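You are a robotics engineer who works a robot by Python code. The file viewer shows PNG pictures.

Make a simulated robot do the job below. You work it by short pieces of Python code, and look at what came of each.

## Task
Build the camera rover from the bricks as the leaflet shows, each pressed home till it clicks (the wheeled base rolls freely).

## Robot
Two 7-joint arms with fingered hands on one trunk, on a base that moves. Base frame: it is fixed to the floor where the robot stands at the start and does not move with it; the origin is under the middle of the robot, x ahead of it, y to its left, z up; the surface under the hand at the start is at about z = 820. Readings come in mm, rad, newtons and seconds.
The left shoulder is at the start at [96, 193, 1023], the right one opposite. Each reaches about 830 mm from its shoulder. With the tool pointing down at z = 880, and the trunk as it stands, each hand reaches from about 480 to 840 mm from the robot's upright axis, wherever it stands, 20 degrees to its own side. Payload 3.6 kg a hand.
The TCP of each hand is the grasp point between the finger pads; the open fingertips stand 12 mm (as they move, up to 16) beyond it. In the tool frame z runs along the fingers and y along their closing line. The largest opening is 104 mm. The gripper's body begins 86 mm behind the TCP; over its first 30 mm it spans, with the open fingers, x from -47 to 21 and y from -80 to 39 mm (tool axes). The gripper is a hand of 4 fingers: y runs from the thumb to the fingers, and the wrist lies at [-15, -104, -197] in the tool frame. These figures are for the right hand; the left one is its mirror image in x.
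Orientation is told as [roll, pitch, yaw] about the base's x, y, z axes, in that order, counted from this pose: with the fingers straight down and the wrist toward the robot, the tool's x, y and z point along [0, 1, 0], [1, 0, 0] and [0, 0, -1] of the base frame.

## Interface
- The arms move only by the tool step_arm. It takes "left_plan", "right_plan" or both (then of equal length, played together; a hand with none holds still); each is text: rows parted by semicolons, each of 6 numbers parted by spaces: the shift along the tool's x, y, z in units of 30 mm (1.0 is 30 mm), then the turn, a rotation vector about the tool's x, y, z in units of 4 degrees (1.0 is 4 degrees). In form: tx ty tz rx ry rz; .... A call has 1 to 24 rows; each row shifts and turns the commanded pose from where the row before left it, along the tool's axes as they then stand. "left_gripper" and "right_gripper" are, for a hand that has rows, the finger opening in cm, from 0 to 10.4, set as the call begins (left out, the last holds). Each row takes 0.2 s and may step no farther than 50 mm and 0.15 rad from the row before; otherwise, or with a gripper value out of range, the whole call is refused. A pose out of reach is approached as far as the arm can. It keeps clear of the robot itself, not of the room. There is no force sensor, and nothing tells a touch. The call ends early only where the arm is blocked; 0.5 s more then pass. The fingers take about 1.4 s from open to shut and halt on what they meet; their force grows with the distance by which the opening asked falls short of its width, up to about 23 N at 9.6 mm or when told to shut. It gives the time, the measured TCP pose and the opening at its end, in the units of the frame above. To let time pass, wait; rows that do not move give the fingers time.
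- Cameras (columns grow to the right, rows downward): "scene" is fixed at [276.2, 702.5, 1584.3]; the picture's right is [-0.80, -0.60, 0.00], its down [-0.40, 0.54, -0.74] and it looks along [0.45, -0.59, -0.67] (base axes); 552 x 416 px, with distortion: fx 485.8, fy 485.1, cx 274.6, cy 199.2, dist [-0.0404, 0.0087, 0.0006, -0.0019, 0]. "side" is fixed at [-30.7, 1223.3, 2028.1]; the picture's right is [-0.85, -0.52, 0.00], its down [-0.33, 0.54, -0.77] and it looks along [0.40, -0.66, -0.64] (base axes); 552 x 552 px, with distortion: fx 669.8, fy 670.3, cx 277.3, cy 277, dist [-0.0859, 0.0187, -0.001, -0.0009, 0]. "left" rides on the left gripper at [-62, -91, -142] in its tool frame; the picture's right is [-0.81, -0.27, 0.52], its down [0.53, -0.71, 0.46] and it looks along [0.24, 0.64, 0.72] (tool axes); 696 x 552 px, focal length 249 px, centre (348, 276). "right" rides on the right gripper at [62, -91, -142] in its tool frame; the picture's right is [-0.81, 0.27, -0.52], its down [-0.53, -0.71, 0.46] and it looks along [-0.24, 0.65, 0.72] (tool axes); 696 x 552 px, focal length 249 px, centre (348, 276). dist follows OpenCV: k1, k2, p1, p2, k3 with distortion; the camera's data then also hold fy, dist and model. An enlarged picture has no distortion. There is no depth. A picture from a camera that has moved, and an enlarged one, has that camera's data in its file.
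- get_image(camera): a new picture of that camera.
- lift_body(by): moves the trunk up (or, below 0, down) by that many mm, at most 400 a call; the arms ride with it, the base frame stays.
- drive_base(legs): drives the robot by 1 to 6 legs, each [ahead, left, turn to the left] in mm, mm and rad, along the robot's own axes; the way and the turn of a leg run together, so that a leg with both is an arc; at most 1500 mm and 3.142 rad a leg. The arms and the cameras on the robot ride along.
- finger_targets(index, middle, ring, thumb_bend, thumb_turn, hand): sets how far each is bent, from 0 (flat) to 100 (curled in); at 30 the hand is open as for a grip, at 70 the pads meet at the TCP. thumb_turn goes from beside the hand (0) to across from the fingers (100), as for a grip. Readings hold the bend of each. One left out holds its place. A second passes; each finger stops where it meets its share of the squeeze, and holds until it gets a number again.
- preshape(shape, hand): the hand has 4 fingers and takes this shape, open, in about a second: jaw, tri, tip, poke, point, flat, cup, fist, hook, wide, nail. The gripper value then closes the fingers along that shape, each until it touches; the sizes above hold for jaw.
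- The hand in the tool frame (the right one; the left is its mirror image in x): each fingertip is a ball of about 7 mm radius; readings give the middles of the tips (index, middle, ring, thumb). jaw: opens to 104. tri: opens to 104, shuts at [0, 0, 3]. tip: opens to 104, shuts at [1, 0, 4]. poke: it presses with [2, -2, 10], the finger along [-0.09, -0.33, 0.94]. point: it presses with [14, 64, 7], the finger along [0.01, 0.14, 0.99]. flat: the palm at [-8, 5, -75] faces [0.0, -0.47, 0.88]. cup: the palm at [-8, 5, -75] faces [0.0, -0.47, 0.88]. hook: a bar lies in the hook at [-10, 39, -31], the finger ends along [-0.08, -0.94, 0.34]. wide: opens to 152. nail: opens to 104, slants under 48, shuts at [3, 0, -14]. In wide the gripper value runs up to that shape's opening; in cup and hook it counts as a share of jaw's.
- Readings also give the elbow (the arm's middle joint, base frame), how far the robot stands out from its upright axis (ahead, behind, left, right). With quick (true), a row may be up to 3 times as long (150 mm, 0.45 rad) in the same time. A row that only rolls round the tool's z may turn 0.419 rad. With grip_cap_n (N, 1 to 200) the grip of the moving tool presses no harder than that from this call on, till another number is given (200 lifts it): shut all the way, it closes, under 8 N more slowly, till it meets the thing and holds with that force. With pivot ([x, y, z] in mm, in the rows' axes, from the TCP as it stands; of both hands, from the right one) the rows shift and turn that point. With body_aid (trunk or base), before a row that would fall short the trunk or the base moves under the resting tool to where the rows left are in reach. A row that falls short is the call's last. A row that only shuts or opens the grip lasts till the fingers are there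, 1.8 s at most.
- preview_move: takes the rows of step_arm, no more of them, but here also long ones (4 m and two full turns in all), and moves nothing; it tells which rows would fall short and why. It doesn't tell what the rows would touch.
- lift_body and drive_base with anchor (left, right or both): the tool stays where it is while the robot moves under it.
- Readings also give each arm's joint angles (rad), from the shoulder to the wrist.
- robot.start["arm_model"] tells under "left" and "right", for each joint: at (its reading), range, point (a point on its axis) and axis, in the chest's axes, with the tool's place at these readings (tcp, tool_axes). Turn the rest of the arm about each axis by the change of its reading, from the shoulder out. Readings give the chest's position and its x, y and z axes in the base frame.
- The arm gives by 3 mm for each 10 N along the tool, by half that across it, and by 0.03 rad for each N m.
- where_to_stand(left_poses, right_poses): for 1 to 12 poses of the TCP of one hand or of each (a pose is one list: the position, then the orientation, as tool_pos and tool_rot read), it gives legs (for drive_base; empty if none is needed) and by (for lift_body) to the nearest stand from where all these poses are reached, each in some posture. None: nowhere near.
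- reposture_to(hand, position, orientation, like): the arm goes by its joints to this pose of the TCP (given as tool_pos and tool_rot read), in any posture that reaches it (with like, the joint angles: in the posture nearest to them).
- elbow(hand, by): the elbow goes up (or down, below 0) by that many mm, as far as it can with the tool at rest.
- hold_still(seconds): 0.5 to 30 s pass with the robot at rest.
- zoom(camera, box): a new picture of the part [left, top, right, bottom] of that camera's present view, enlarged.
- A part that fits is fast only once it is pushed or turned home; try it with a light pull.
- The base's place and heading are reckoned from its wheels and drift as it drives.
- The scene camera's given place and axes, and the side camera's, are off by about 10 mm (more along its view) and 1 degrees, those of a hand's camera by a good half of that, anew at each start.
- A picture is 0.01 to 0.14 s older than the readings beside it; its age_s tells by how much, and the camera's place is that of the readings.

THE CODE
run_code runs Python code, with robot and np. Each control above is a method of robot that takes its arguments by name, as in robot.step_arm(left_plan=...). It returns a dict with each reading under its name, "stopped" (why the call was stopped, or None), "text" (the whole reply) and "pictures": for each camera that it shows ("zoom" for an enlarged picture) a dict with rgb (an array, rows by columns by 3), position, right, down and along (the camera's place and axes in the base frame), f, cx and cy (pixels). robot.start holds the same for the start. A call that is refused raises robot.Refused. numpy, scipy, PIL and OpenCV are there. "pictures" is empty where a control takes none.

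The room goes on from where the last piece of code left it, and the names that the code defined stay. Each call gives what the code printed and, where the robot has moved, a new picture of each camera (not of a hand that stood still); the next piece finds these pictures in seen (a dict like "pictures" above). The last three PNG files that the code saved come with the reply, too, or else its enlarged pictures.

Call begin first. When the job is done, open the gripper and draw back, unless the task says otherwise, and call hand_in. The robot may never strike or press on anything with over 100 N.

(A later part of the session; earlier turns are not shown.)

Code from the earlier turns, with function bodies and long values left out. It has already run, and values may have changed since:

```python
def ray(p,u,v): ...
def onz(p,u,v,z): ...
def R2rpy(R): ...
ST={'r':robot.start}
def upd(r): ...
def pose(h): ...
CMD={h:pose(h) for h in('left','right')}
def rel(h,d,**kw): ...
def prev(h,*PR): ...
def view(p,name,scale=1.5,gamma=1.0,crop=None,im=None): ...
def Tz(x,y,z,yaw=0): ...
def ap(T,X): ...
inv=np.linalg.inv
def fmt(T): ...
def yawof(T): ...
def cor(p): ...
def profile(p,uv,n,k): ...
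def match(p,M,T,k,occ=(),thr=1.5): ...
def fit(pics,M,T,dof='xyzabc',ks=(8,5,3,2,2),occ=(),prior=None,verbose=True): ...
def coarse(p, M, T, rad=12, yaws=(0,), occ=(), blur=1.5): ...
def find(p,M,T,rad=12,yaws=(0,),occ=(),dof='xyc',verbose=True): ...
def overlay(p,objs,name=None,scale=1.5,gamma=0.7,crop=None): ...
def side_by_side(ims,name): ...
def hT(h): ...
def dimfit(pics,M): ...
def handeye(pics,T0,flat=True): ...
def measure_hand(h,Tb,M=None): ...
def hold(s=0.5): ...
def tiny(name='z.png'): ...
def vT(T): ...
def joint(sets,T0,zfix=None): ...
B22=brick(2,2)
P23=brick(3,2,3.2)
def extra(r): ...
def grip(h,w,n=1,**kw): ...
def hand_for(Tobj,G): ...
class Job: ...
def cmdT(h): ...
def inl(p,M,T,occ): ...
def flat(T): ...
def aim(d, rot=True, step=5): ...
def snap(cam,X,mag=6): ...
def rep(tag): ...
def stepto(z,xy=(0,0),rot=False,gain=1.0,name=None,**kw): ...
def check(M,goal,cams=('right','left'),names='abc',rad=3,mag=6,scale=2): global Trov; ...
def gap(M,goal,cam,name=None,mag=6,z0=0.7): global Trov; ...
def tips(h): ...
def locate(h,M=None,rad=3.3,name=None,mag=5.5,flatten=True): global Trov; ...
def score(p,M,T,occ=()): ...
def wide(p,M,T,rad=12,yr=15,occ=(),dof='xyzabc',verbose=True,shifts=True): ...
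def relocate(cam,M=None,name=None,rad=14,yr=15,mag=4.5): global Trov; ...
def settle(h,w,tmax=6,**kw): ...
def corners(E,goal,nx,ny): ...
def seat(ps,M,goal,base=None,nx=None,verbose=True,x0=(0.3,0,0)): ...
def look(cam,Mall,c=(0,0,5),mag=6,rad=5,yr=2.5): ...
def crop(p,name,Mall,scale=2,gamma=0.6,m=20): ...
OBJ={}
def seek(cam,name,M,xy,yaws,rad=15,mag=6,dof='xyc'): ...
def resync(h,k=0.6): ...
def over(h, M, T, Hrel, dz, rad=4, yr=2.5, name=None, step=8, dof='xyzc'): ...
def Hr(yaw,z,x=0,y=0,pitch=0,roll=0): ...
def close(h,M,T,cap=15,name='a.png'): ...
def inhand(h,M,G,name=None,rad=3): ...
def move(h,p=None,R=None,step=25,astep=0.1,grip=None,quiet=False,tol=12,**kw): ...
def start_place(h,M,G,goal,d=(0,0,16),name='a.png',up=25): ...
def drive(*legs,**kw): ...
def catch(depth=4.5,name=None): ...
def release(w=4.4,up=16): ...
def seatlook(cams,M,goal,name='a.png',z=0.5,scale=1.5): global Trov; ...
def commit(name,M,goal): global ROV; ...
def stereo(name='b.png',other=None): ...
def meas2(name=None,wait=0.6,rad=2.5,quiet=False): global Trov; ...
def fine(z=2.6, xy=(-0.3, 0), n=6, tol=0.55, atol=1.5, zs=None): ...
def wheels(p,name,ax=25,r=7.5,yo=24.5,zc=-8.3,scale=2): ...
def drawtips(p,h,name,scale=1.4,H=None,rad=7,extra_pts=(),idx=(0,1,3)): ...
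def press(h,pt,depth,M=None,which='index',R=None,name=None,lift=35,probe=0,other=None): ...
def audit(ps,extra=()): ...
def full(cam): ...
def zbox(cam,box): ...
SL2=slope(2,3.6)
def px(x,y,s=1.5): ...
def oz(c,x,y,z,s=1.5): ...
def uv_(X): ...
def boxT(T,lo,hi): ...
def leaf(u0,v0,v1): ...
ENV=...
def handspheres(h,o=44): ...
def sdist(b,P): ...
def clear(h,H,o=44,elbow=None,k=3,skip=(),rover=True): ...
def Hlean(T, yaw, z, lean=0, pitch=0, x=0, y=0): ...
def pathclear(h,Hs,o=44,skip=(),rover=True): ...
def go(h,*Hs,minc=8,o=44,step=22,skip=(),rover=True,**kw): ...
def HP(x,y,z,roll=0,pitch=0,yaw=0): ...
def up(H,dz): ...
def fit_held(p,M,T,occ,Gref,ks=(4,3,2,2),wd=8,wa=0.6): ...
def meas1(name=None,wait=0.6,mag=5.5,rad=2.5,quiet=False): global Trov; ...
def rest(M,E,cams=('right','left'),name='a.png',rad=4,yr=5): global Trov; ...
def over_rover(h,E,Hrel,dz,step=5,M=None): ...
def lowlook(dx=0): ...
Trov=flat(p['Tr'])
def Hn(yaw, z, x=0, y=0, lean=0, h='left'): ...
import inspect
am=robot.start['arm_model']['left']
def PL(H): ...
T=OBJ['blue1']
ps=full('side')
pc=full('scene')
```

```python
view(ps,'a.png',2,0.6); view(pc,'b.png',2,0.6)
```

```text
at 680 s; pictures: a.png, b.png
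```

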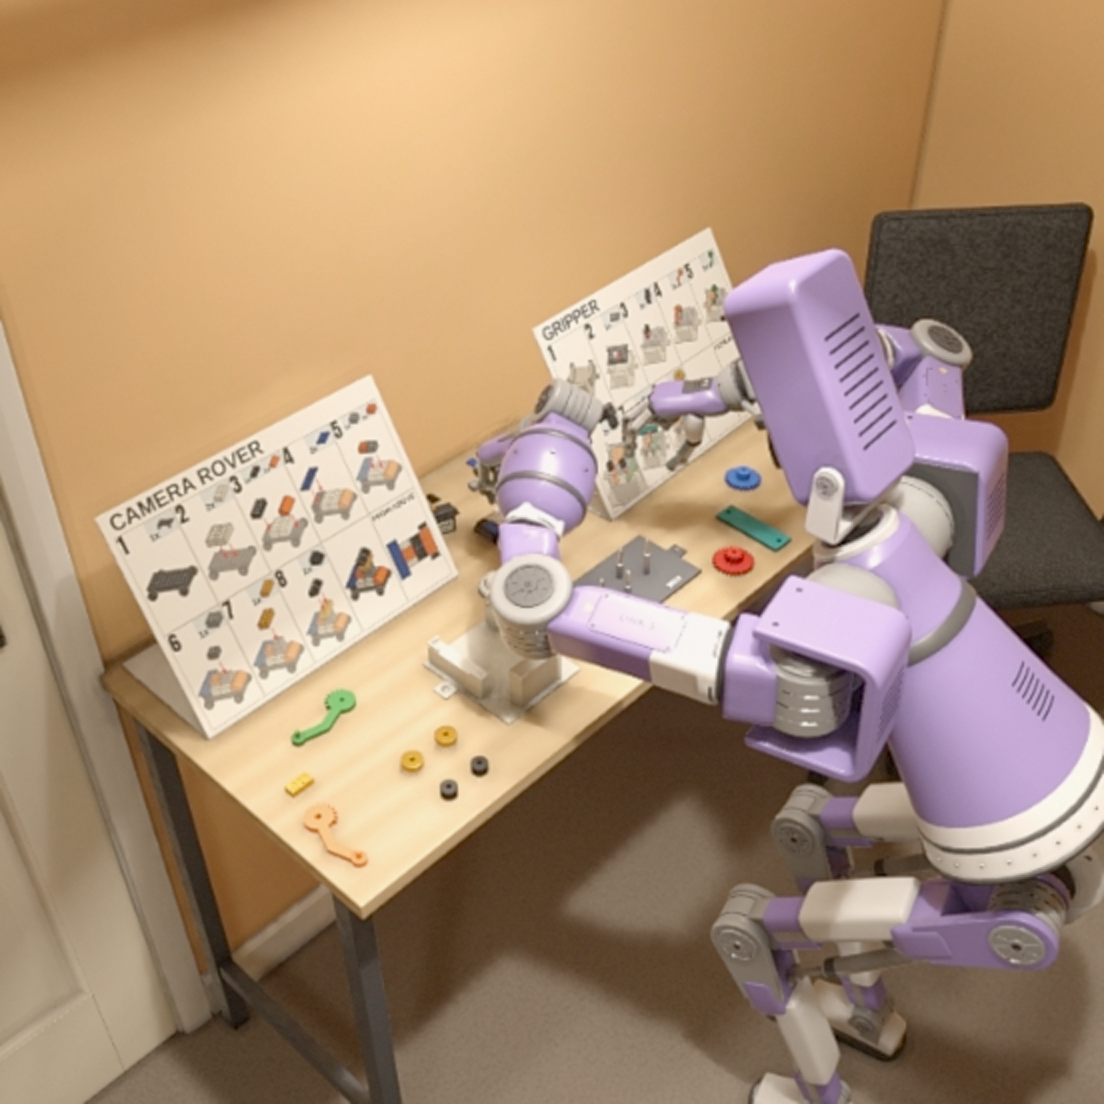

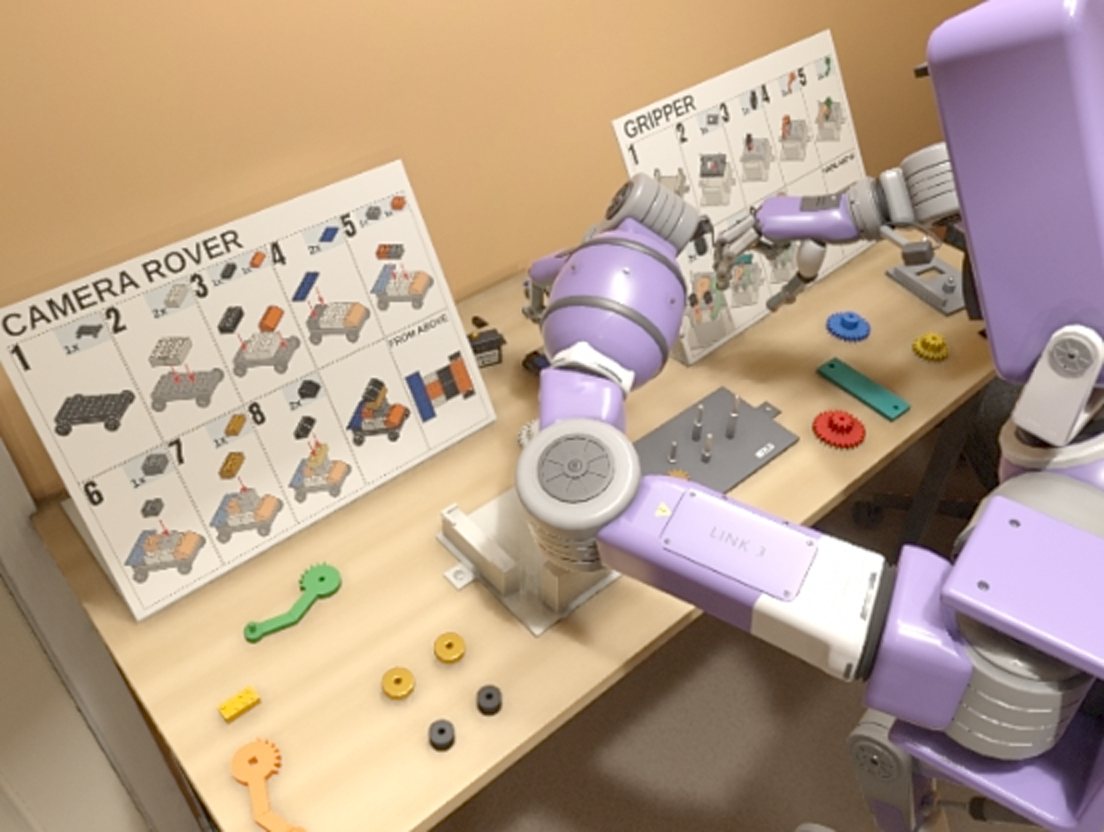

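```python
def tri2(p,a,q,b):
    o1,d1=ray(p,*a);o2,d2=ray(q,*b)
    t=np.linalg.lstsq(np.c_[d1,-d2],o2-o1,rcond=None)[0]; A=o1+t[0]*d1;B=o2+t[1]*d2
    return ((A+B)/2).round(),np.linalg.norm(A-B).round()
print('knee',tri2(ps,(738/2,945/2),pc,(875/2,762/2)))
print('head front top left',tri2(ps,(728/2,298/2),pc,(930/2,45/2)))
for z in (430,480): print('seat',[onz(ps,u/2,v/2,z).round() for u,v in ((985,605),(1104,580),(1050,455))])
for z in (900,1000): print('back top',[onz(ps,u/2,v/2,z).round() for u,v in ((875,212),(1090,207))])
print('caster',onz(pc,868/2,510/2,40).round(), 'table leg',onz(pc,915/2,570/2,0).round())
print('feet',onz(ps,755/2,1095/2,30).round(),onz(ps,900/2,1045/2,30).round())
```

```text
knee (array([314.,  58., 405.]), np.float64(153.0))
head front top left (array([ 454.,   68., 1344.]), np.float64(19.0))
seat [array([ 238., -716.,  430.]), array([  66., -901.,  430.]), array([  263., -1251.,   430.])]
seat [array([ 229., -655.,  480.]), array([  63., -834.,  480.]), array([  254., -1173.,   480.])]
back top [array([  693., -1166.,   900.]), array([  336., -1426.,   900.])]
back top [array([ 629., -954., 1000.]), array([  304., -1191.,  1000.])]
caster [ 550. -781.   40.] table leg [ 413. -724.    0.]
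feet [254. 142.  30.] [ 86. -60.  30.]
at 680 s; pictures: none, as the robot has not moved
```

```python
relocate('left',rad=4,yr=2.5); Trov_ref=Trov.copy(); print(fmt(Trov_ref))
go('right',HP(590,-170,1010,0,-10,10),HP(575,-195,1062,0,0,0))
go('left',up(cmdT('left'),80),HP(680,120,1030,0,0,-10),HP(590,255,1062,0,0,0))
drive([0,-100,0],[80,-25,0],[0,0,-0.178])
print(pose('left')[0],pose('right')[0],uv_(pose('left')[0]),uv_(pose('right')[0]))
print(clear('right',hT('right'),44,ST['r']['right_elbow']),clear('left',hT('left'),44,ST['r']['left_elbow']))
```

```text
wide: xyz 799.63 -37.79 835.88 rpy -0.10 0.02 -102.56 score 0.77
xyz 799.63 -37.79 835.88 rpy 0.00 0.00 -102.56
right at [ 573.9 -194.9 1063.6] path min (86.3, 'gleaf', 'itip') now [(99.0, 'table', 'itip'), (132.3, 'gstrut', 'i3')] q [ 2.5  1.1 -0.9  2.2  1.6 -1.9  1. ]
left at [ 589.5  254.7 1062.9] path min (43.8, 'rover', 'itip') now [(99.0, 'table', 'itip'), (178.0, 'fixture', 'itip')] q [ 2.5  1.1 -1.   2.2  1.6 -1.9  1. ]
[] [227.5, -94.4, -0.179]
[ 702.3   48.7 1060.8] [ 606.3 -388.6 1064.1] [ 681.66505149  175.86852355 1060.8       ] [ 666.96417566 -271.60345797 1064.1       ]
[(65.8, 'gstrut', 'i2'), (97.1, 'gleaf', 'itip'), (99.0, 'table', 'itip')] [(99.0, 'table', 'itip'), (150.2, 'fixture', 'arm1.0'), (173.1, 'rleaf', 'itip')]
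at 692 s; pictures: scene, right, left, side, 1581_zoom.png
```

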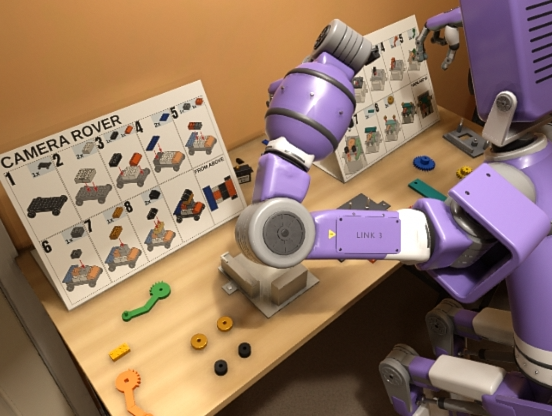

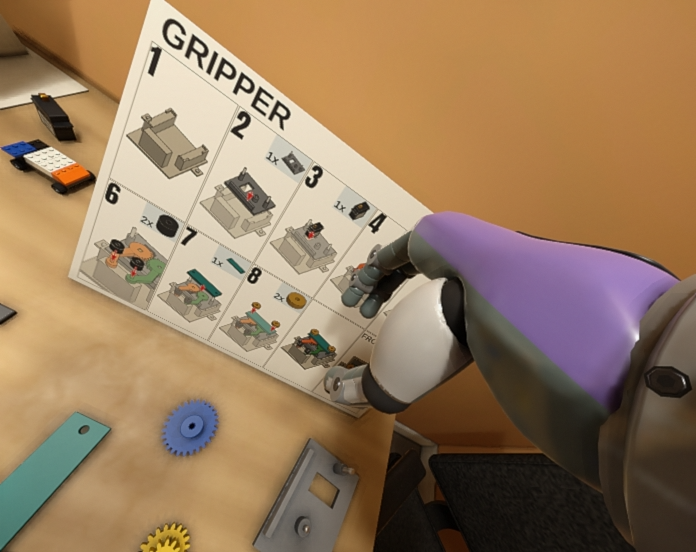

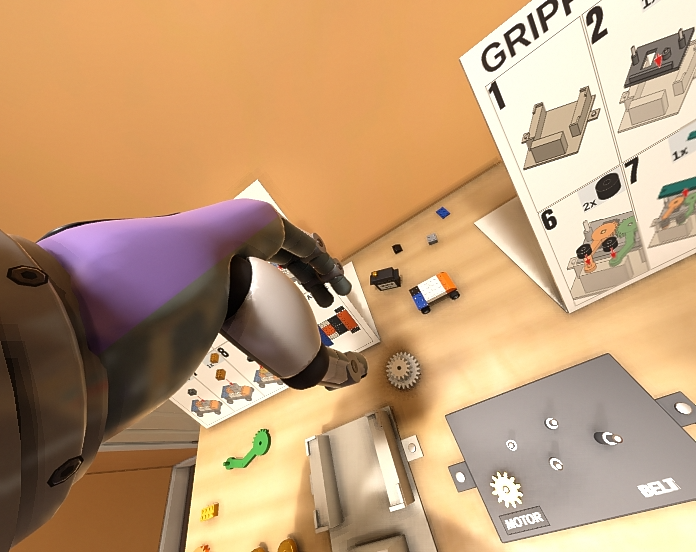

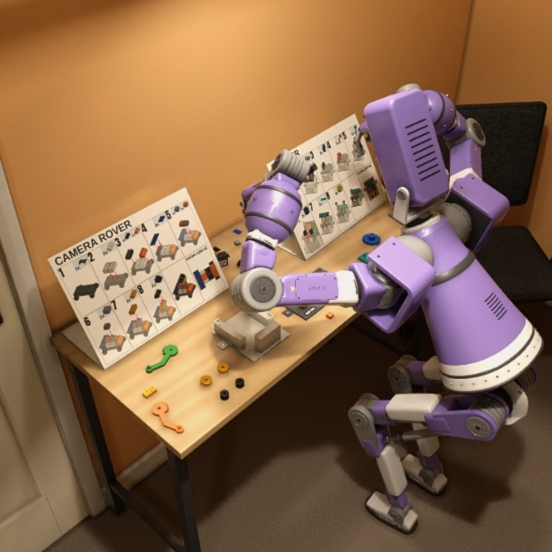

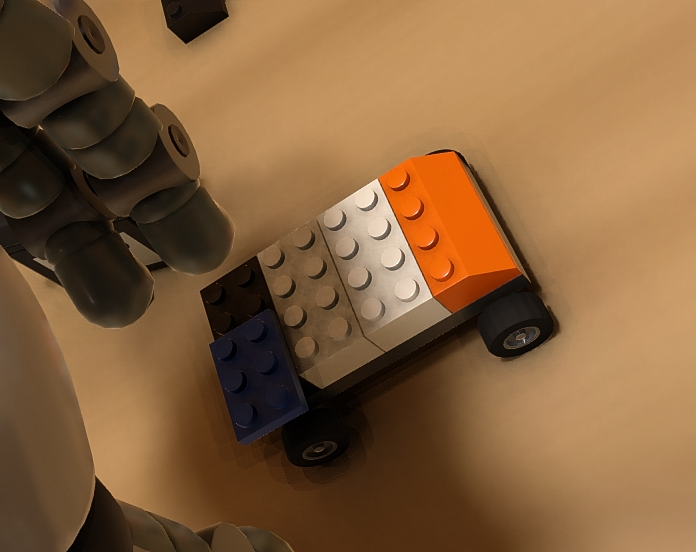

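```python
tiny()
go('left',HP(770,-30,990,0,0,-45))
relocate('left',rad=16,yr=5); print('drift',(Trov[:3,3]-Trov_ref[:3,3]).round(1),yawof(Trov)-yawof(Trov_ref))
T=OBJ['blue1']; Hp=T@Hn(-90,8,lean=15)
Hs=[HP(830,-90,950,10,0,-90),up(Hp,70),up(Hp,20)]
print(pathclear('left',Hs,26))
prev('left',*[(H[:3,3],H[:3,:3]) for H in Hs])
```

```text
left at [770.  -28.1 990.8] path min (80.7, 'gleaf', 'i3') now [(82.7, 'gleaf', 'i3'), (99.0, 'table', 'itip')] q [ 2.2  1.  -1.   1.9  1.5 -1.5  0.4]
wide: xyz 800.49 -35.41 836.20 rpy 0.26 0.26 -102.40 score 0.81
drift [0.9 2.4 0.3] 0.16606516257225223
(18.3, 'gleaf', 'kn', [837.0, -95.0, 945.0])
every row is in reach
left fingertips at the last pose, as now bent (base frame): [[919.0, -183.0, 829.0], [936.0, -184.0, 834.0], [941.0, -149.0, 896.0], [934.0, -125.0, 832.0]]
at 694 s; pictures: scene, left, side, z.png
```

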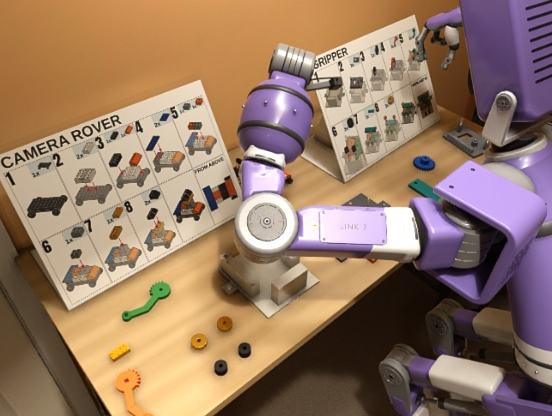

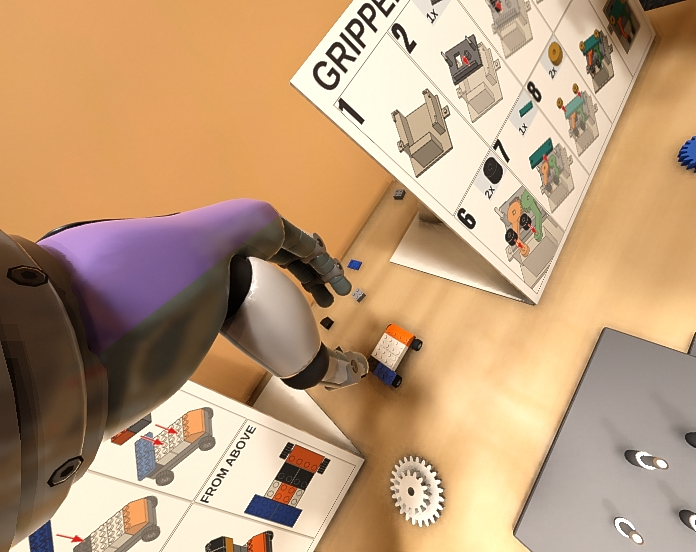

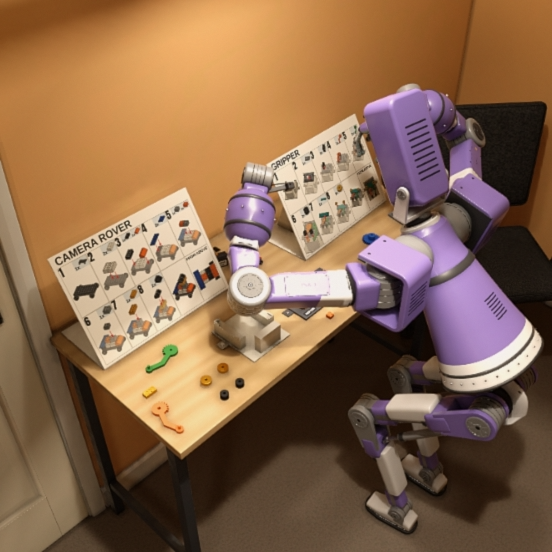

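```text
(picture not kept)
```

```python
tiny()
upd(robot.preshape(shape='nail',hand='left')); hold(1.0); settle('left',2.6)
T=OBJ['blue1']; Hrel=Hn(-90,8,lean=12); Hp=T@Hrel
go('left',HP(830,-70,950,10,0,-80),o=26)
go('left',HP(880,-115,905,12,0,-95),o=26)
print(ST['r']['left_elbow'],uv_(ST['r']['left_elbow']))
```

```text
opening 25.8 tips [[-2.5, 20.0, -13.1], [-1.1, -21.5, -14.6]]
left at [828.5 -70.2 949.8] path min (36.3, 'gleaf', 'kn') now [(35.4, 'gleaf', 'kn'), (80.9, 'fixture', 'arm1.0')] q [ 2.1  0.8 -1.1  1.6  1.6 -1.4 -0.4]
left at [ 879.1 -113.2  905. ] path min (33.3, 'gleaf', 'kn') now [(34.4, 'rleaf', 'wrist'), (52.7, 'gleaf', 'p1')] q [ 2.1  0.5 -1.1  1.2  1.7 -1.4 -0.9]
[655.9, 164.1, 1004.9] [ 615.01204414  280.8804115  1004.9       ]
at 702 s; pictures: scene, left, side, z.png
```

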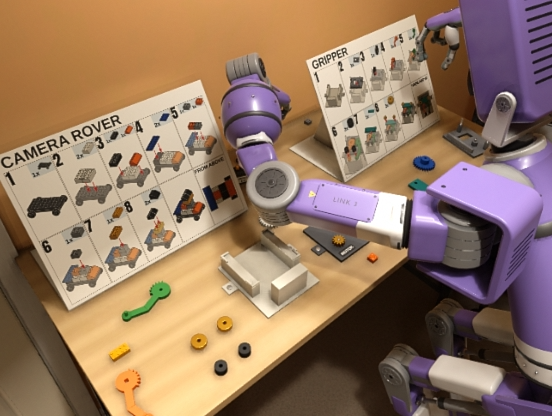

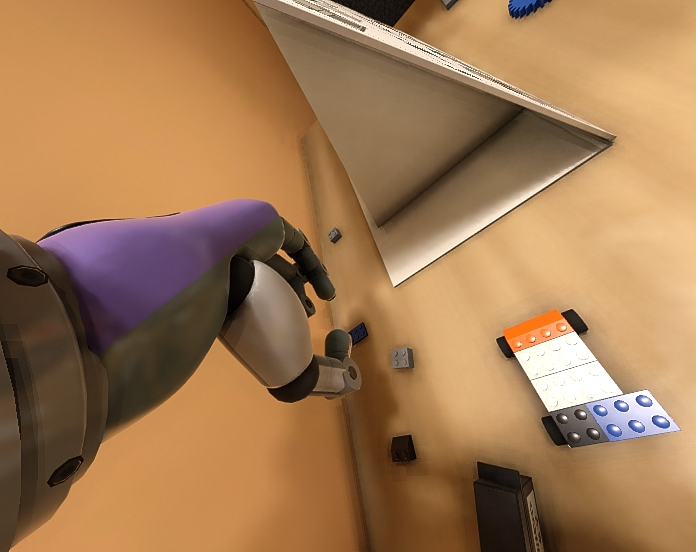

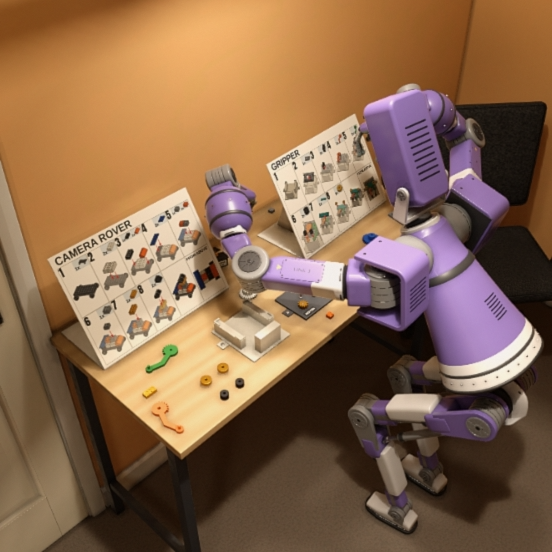

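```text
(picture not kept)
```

```python
ims=[seek('left','grey1',B22,OBJ['grey1'][:2,3],np.arange(-35,-19,2.5),rad=8),
     seek('left','grey2',B22,OBJ['grey2'][:2,3],np.arange(-15,6,2.5),rad=10),
     seek('left','bslope1',SL2,OBJ['bslope1'][:2,3],np.arange(-115,-97,2.5),rad=8)]
side_by_side(ims,'b.png')
T=OBJ['blue1']; Hp=T@Hrel
go('left',up(Hp,35),o=26,step=12)
T=over('left',P23,T,Hrel,14,rad=8,yr=5,name='a.png')
print(clear('left',hT('left'),26,ST['r']['left_elbow'],4))
```

```text
grey1 xyz 886.16 -102.37 820.00 rpy 0.00 0.00 -26.99 score 0.83
grey2 xyz 887.38 -301.93 820.00 rpy 0.00 0.00 -3.78 score 0.88
bslope1 xyz 922.94 -46.76 820.00 rpy 0.00 0.00 -106.49 score 0.67
left at [ 928.4 -154.5  849.9] path min (23.2, 'rleaf', 'wrist') now [(19.5, 'rleaf', 'arm0.2'), (26.6, 'wall', 'm2')] q [ 2.1  0.3 -1.1  0.8  1.6 -1.3 -1.2]
brick xyz 921.37 -154.42 819.01 rpy 0.00 0.00 -6.50 score 0.81 hand in brick [ 7.4 -0.1 32.3]
[(14.1, 'table', 't2'), (18.4, 'rleaf', 'arm0.2'), (27.1, 'wall', 'm2'), (47.8, 'fixture', 'arm1.0')]
at 706 s; pictures: scene, left, side, b.png, a.png
```

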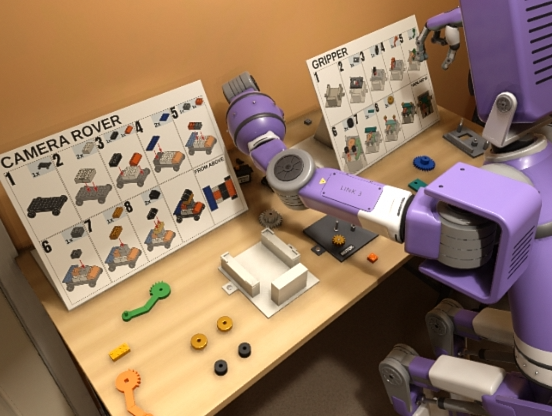

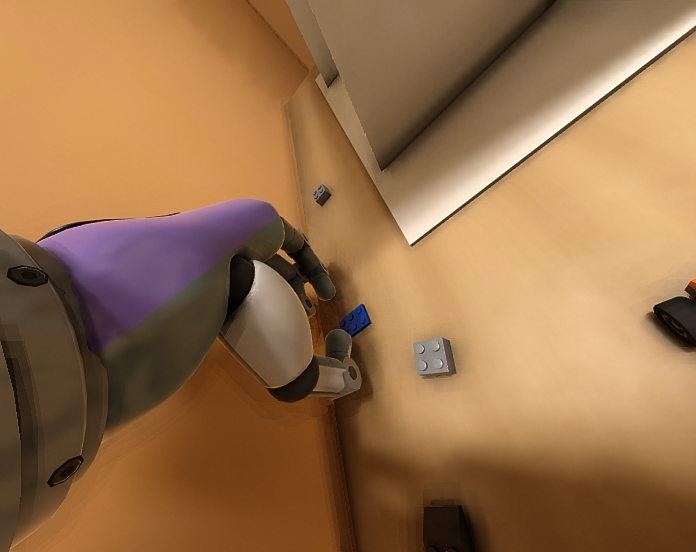

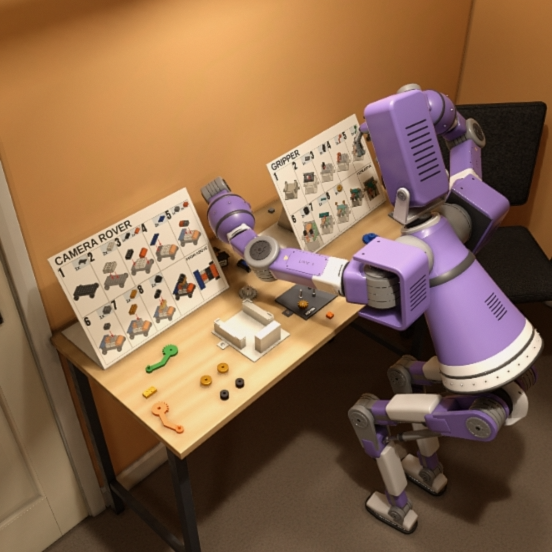

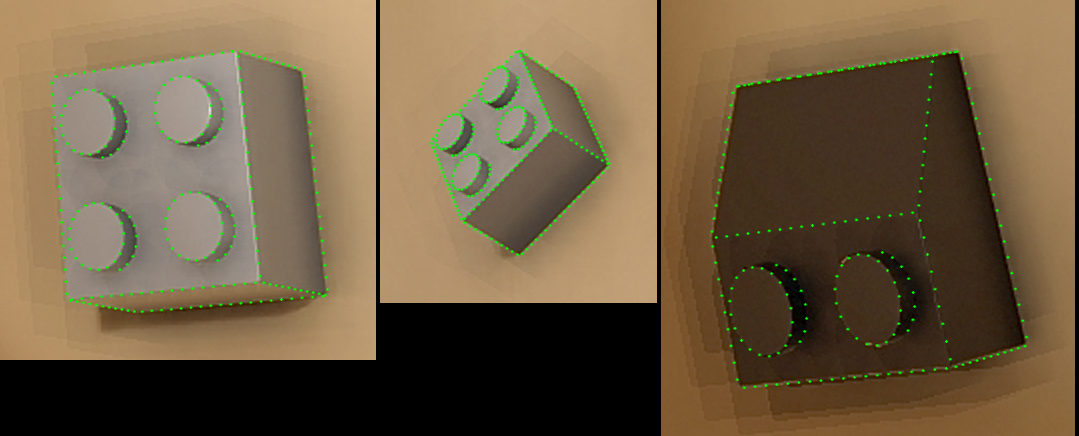

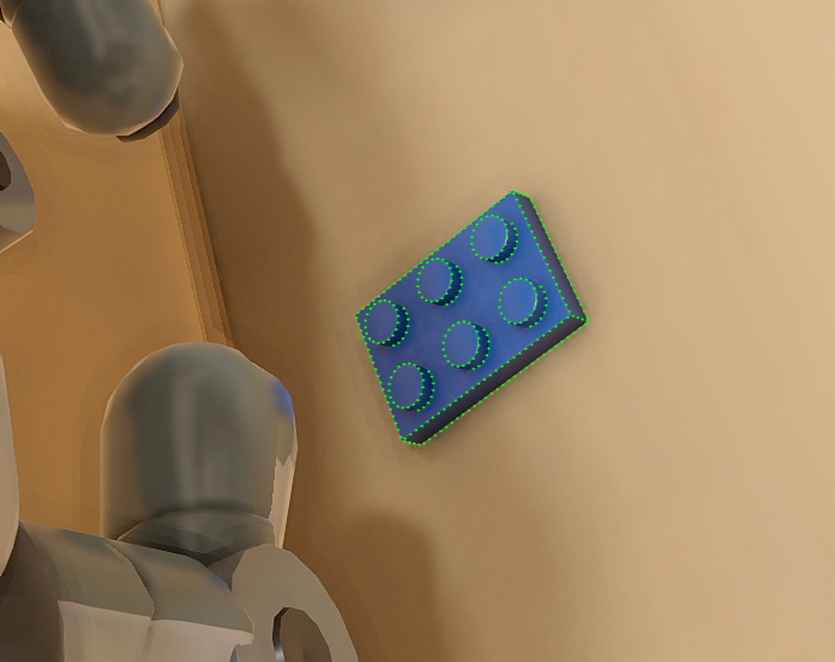

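```python
T=over('left',P23,T,Hrel,4,rad=3,name=None,step=5)
T=over('left',P23,T,Hrel,0.5,rad=3,name='a.png',step=3)
tips('left')
hold(0.5); p=snap('left',T[:3,3]+[0,0,3],6); view(p,'b.png',1.2,0.6)
print(clear('left',hT('left'),26,ST['r']['left_elbow'],4)); print(CMD['left'][0],pose('left')[0])
```

```text
brick xyz 921.29 -154.71 819.12 rpy 0.00 0.00 -6.52 score 0.72 hand in brick [ 5.5 -2.2  8.6]
brick xyz 922.31 -153.97 818.14 rpy 0.00 0.00 -6.62 score 0.67 hand in brick [ 5.8 -0.9 -0.9]
[(0.1, 'table', 't2'), (14.3, 'rleaf', 'arm0.2'), (26.0, 'wall', 'wrist'), (40.1, 'fixture', 'arm1.0')]
[ 926.4471186  -152.69505069  812.01027637] [ 927.7 -154.6  814.5]
at 709 s; pictures: scene, left, side, a.png, b.png
```

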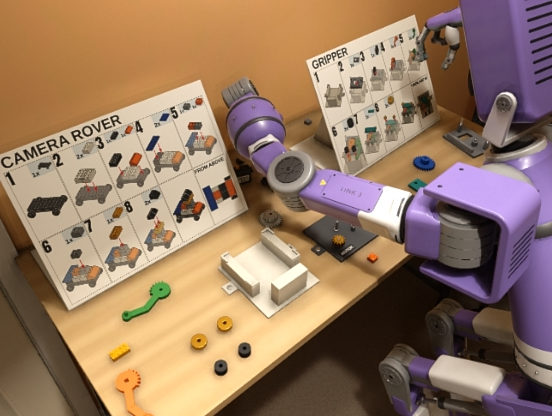

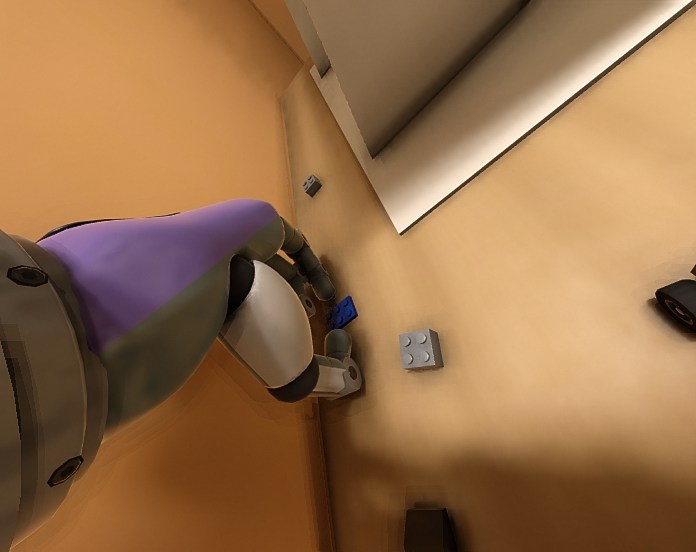

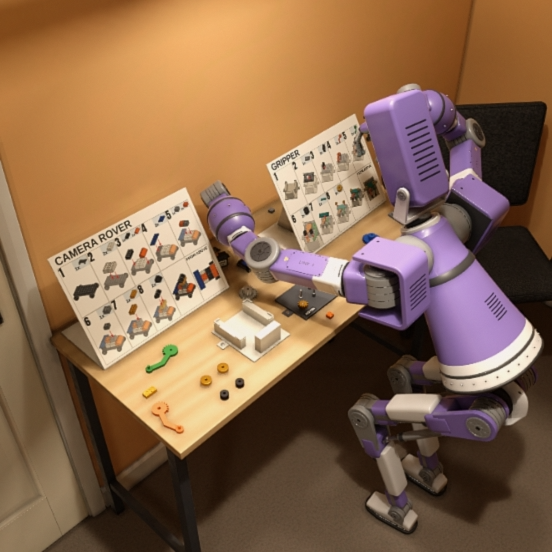

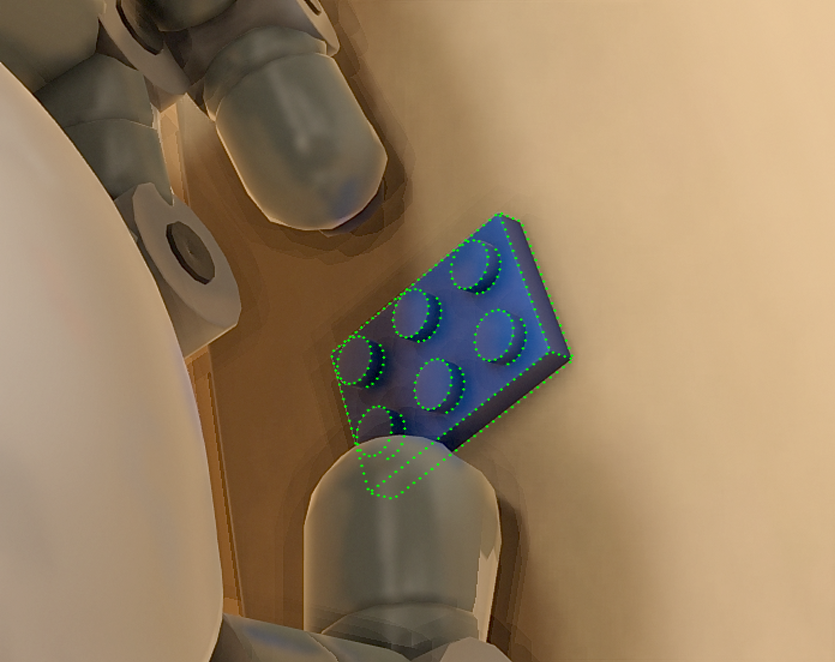

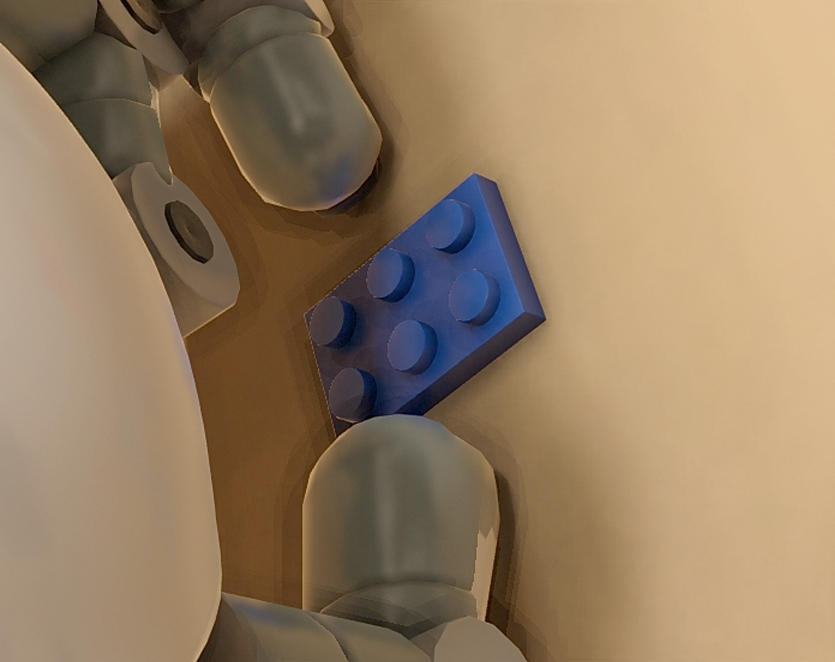

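```python
tiny()
print(Hrel[:3,3].round(1))
def hib(h,M,T):
    hold(0.6); p=snap(h,T[:3,3]+[0,0,5],6)
    T1=find(p,M,T,3,dof='xyzc',verbose=False); print('hand in brick',ap(inv(T1),p['hand'][:3,3]).round(2),'brick',fmt(T1),'sc %.2f'%score(p,M,T1),'cmd',CMD[h][0].round(1),'pose',pose(h)[0]); return T1,p
T,p=hib('left',P23,T)
rel('left',[0,0,-1.2],quiet=True); T,p=hib('left',P23,T)
rel('left',[0,0,-1.2],quiet=True); T,p=hib('left',P23,T)
print(ST['r']['left_fingertips']); view(p,'a.png',1.2,0.6)
```

```text
[ 5.2 -0.4 -5.4]
hand in brick [ 5.73 -0.45 -4.92] brick xyz 921.68 -155.23 819.71 rpy 0.00 0.00 -6.64 sc 0.67 cmd [ 926.4 -152.7  812. ] pose [ 926.  -155.   814.8]
hand in brick [ 5.72 -0.67 -5.14] brick xyz 920.79 -154.18 820.32 rpy 0.00 0.00 -6.46 sc 0.68 cmd [ 926.4 -152.7  810.8] pose [ 926.  -155.1  814.7]
hand in brick [ 5.64 -0.76 -4.93] brick xyz 920.83 -153.97 820.29 rpy 0.00 0.00 -6.44 sc 0.70 cmd [ 926.4 -152.7  809.6] pose [ 926.  -154.9  814.8]
[[-2.2, 19.9, -14.5], [8.4, -3.7, -47.6], [25.5, -6.9, -55.0], [-1.1, -21.5, -14.6]]
at 712 s; pictures: scene, side, z.png, a.png
```

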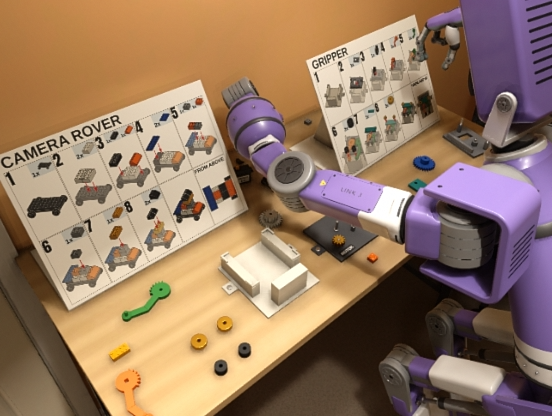

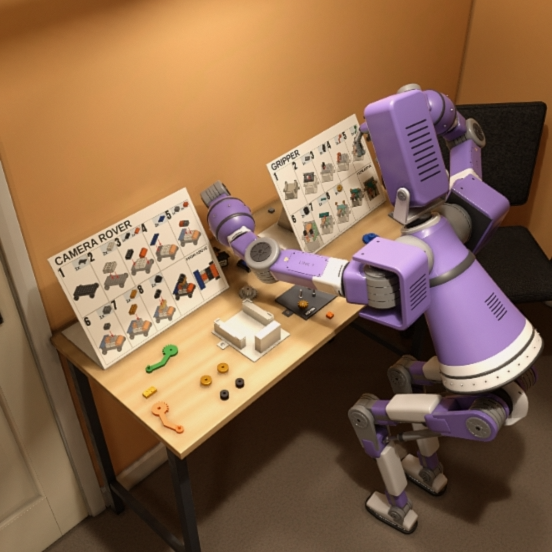

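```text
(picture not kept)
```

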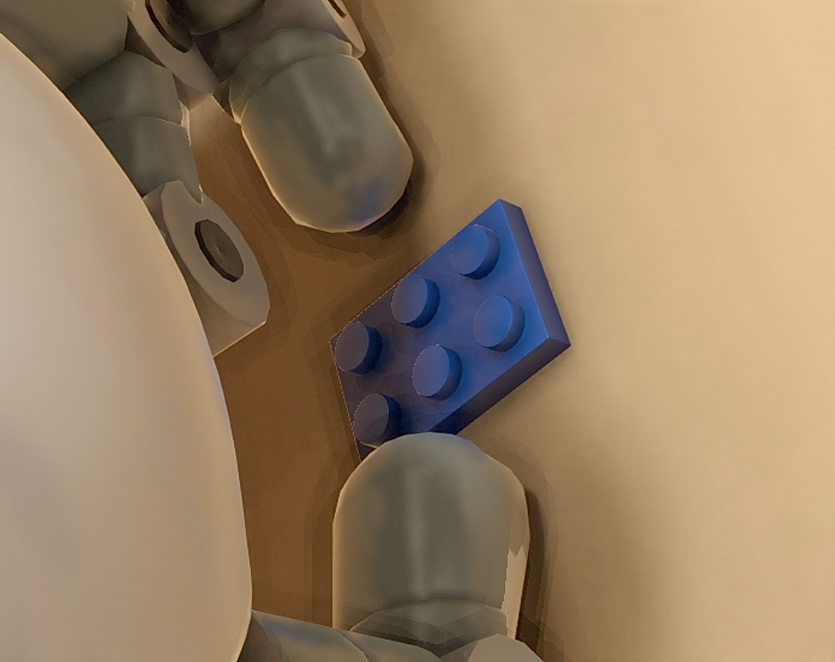

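```python
tiny()
rel('left',[0,0,3.6],step=1.8,quiet=True); T,p=hib('left',P23,T)
rel('left',[0,0,1.1],quiet=True); T,p=hib('left',P23,T)
```

```text
hand in brick [ 5.42  0.26 -4.03] brick xyz 920.99 -154.07 821.17 rpy 0.00 0.00 -6.64 sc 0.69 cmd [ 926.4 -152.7  813.2] pose [ 927.2 -153.4  814.4]
hand in brick [ 5.81 -0.15 -4.03] brick xyz 920.65 -153.62 819.76 rpy 0.00 0.00 -6.67 sc 0.69 cmd [ 926.4 -152.7  814.3] pose [ 927.2 -153.8  814.3]
at 714 s; pictures: scene, side, z.png
```

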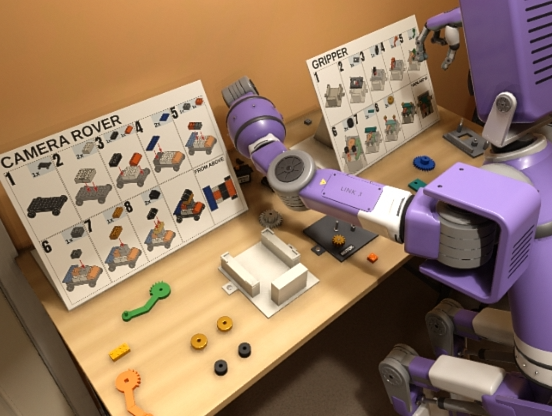

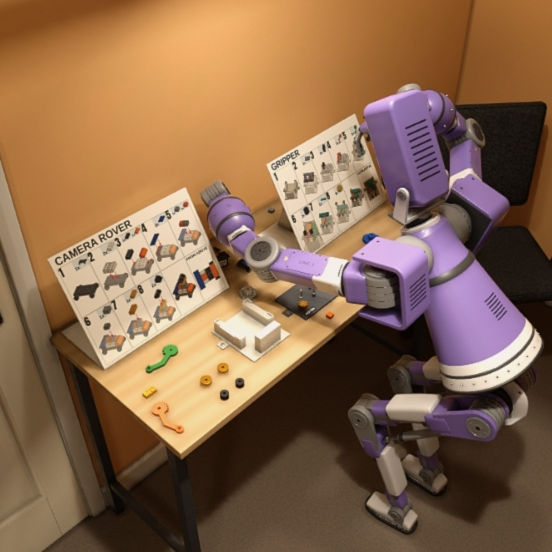

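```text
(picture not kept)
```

```python
G=close('left',P23,T,cap=5,name='a.png')
rel('left',[0,0,8],step=4,quiet=True)
G=inhand('left',P23,G,'b.png')
```

```text
opening 9.5 tips [[-2.3, 11.7, -12.8], [-2.2, -15.6, -15.4]]
in hand xyz -4.06 -0.22 -3.86 rpy 179.97 -10.41 -1.00 score 0.61
in hand xyz -4.18 -0.43 -3.96 rpy -179.10 -8.46 -1.26 score 0.62 open 9.6
at 718 s; pictures: scene, left, side, a.png, b.png
```

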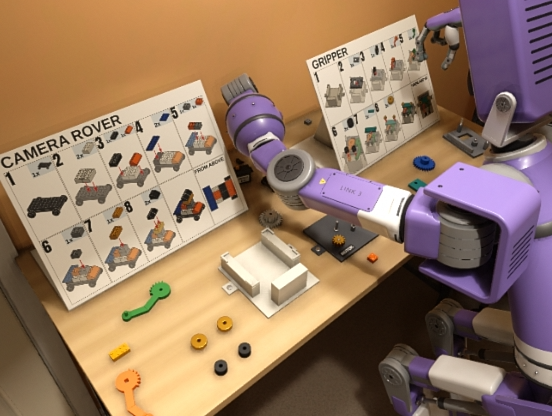

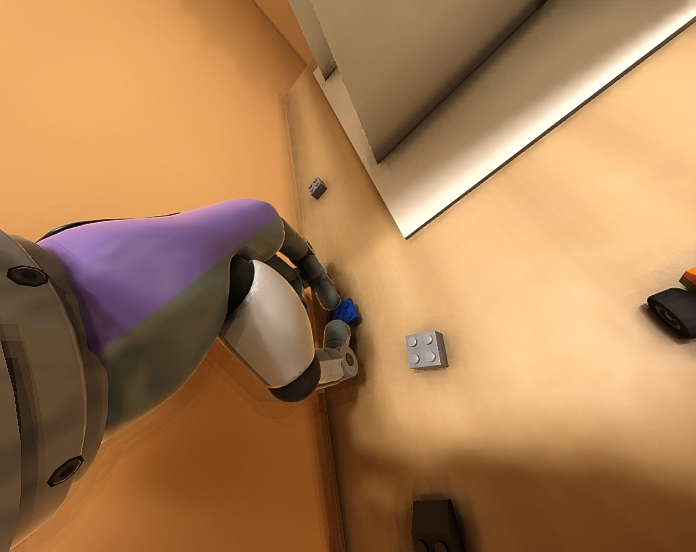

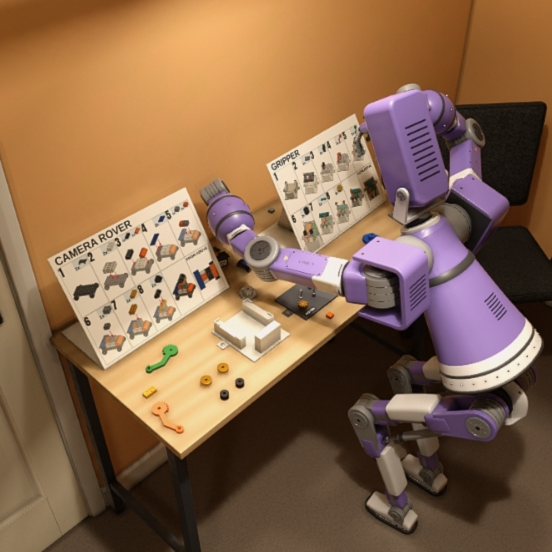

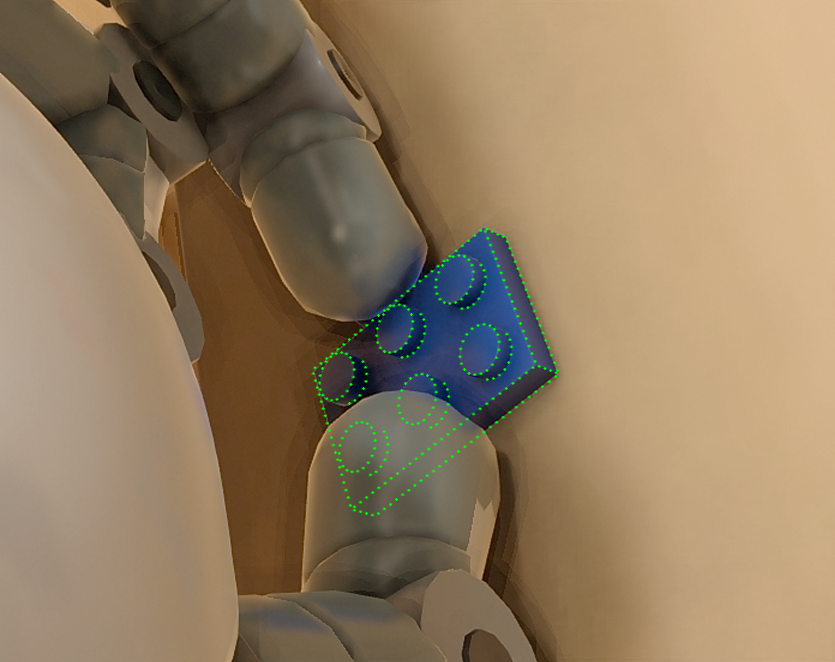

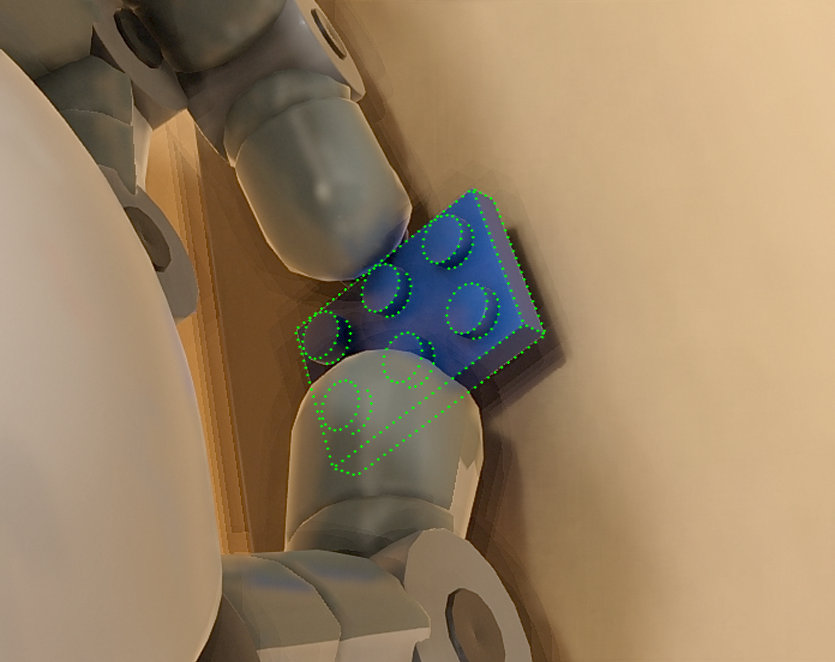

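```python
tiny()
def XY(u,v): 
    c,s=np.cos(np.radians(10.5)),np.sin(np.radians(10.5)); return np.array([c*u+s*v,-s*u+c*v])
def setdown(h,M,G,Tg,w,name='a.png',lift=30):
    H=up(Tg,6)@inv(G); move(h,H[:3,3],H[:3,:3],step=10,quiet=True); resync(h,0.5)
    G=inhand(h,M,G); H=up(Tg,2.5)@inv(G); move(h,H[:3,3],H[:3,:3],step=3,quiet=True); hold(0.5)
    z0=pose(h)[0][2]; c0=CMD[h][0][2]; print('piece z',(hT(h)@G)[2,3].round(1))
    for i in range(5):
        rel(h,[0,0,-1.2],quiet=True); hold(0.5); lag=(pose(h)[0][2]-z0)-(CMD[h][0][2]-c0); print('lag %.1f z %.1f'%(lag,(hT(h)@G)[2,3]),end='; ')
        if lag>0.7 or (hT(h)@G)[2,3]<819.3: break
    settle(h,w); rel(h,[0,0,lift],step=6,quiet=True); hold(0.5)
    p=snap(h,Tg[:3,3]+[0,0,4],6); T=wide(p,M,Tg,4,5,dof='xyc',verbose=False); print(fmt(T),'sc %.2f'%score(p,M,T)); overlay(p,[(M,T)],name,1.2,0.6)
    return T
Tg=Tz(*XY(705,110),820,5)
H=Tg@inv(G); print(np.degrees(R2rpy(H[:3,:3])).round(1))
go('left',up(cmdT('left'),45),HP(*XY(860,65),885,12,0,-95),up(H,65),up(H,25),o=16)
OBJ['blue1']=setdown('left',P23,G,Tg,2.6)
```

```text
[  8.5  -0.7 -86.3]
left at [717.6 -19.8 840.4] path min (11.3, 'table', 't2') now [(25.9, 'table', 't2'), (30.5, 'gear', 't2')] q [ 1.8  1.2 -1.   2.1  1.6 -1.1 -0.5]
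in hand xyz -3.75 -0.36 -3.52 rpy 179.12 -6.14 -1.53 score 0.58 open 9.4
piece z 824.3
lag -2.0 z 821.1; lag -0.6 z 821.3; lag -0.7 z 820.0; lag -1.7 z 817.8; opening 25.7 tips [[-1.6, 20.1, -13.9], [-1.9, -20.4, -14.6]]
xyz 713.62 -20.41 820.00 rpy 0.00 0.00 4.10 sc 0.74
at 735 s; pictures: scene, left, side, z.png, a.png
```

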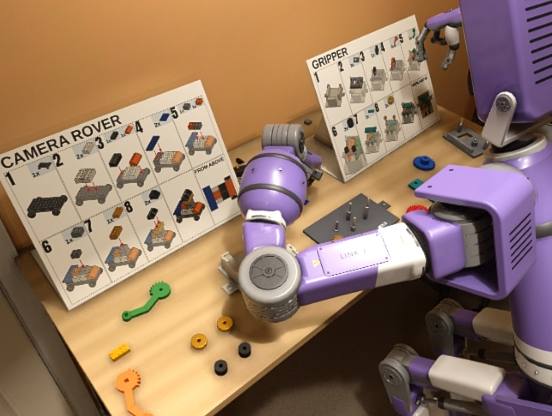

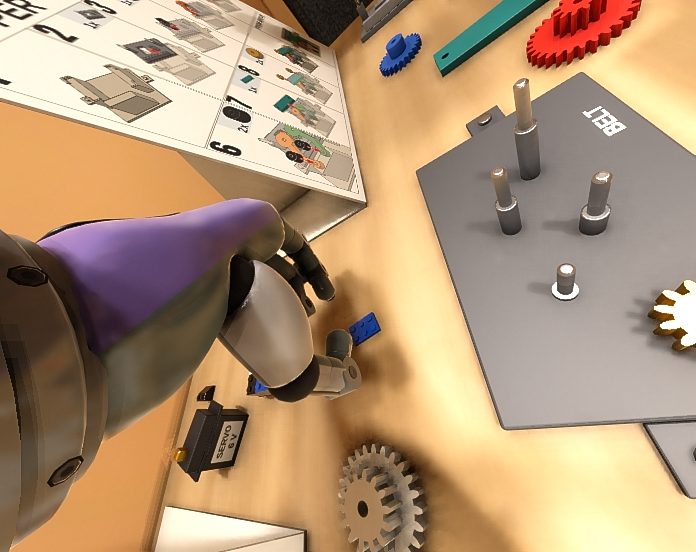

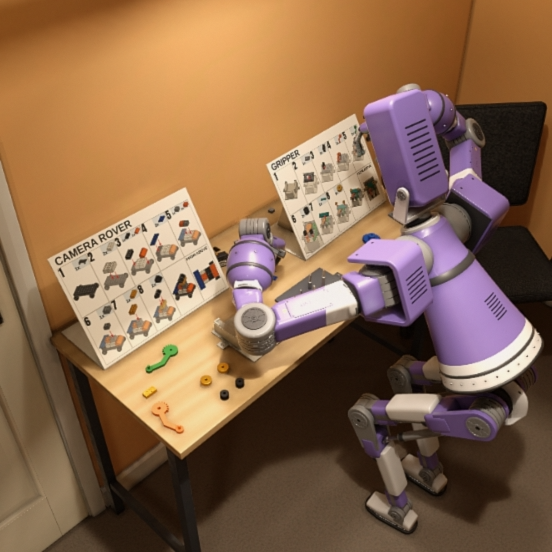

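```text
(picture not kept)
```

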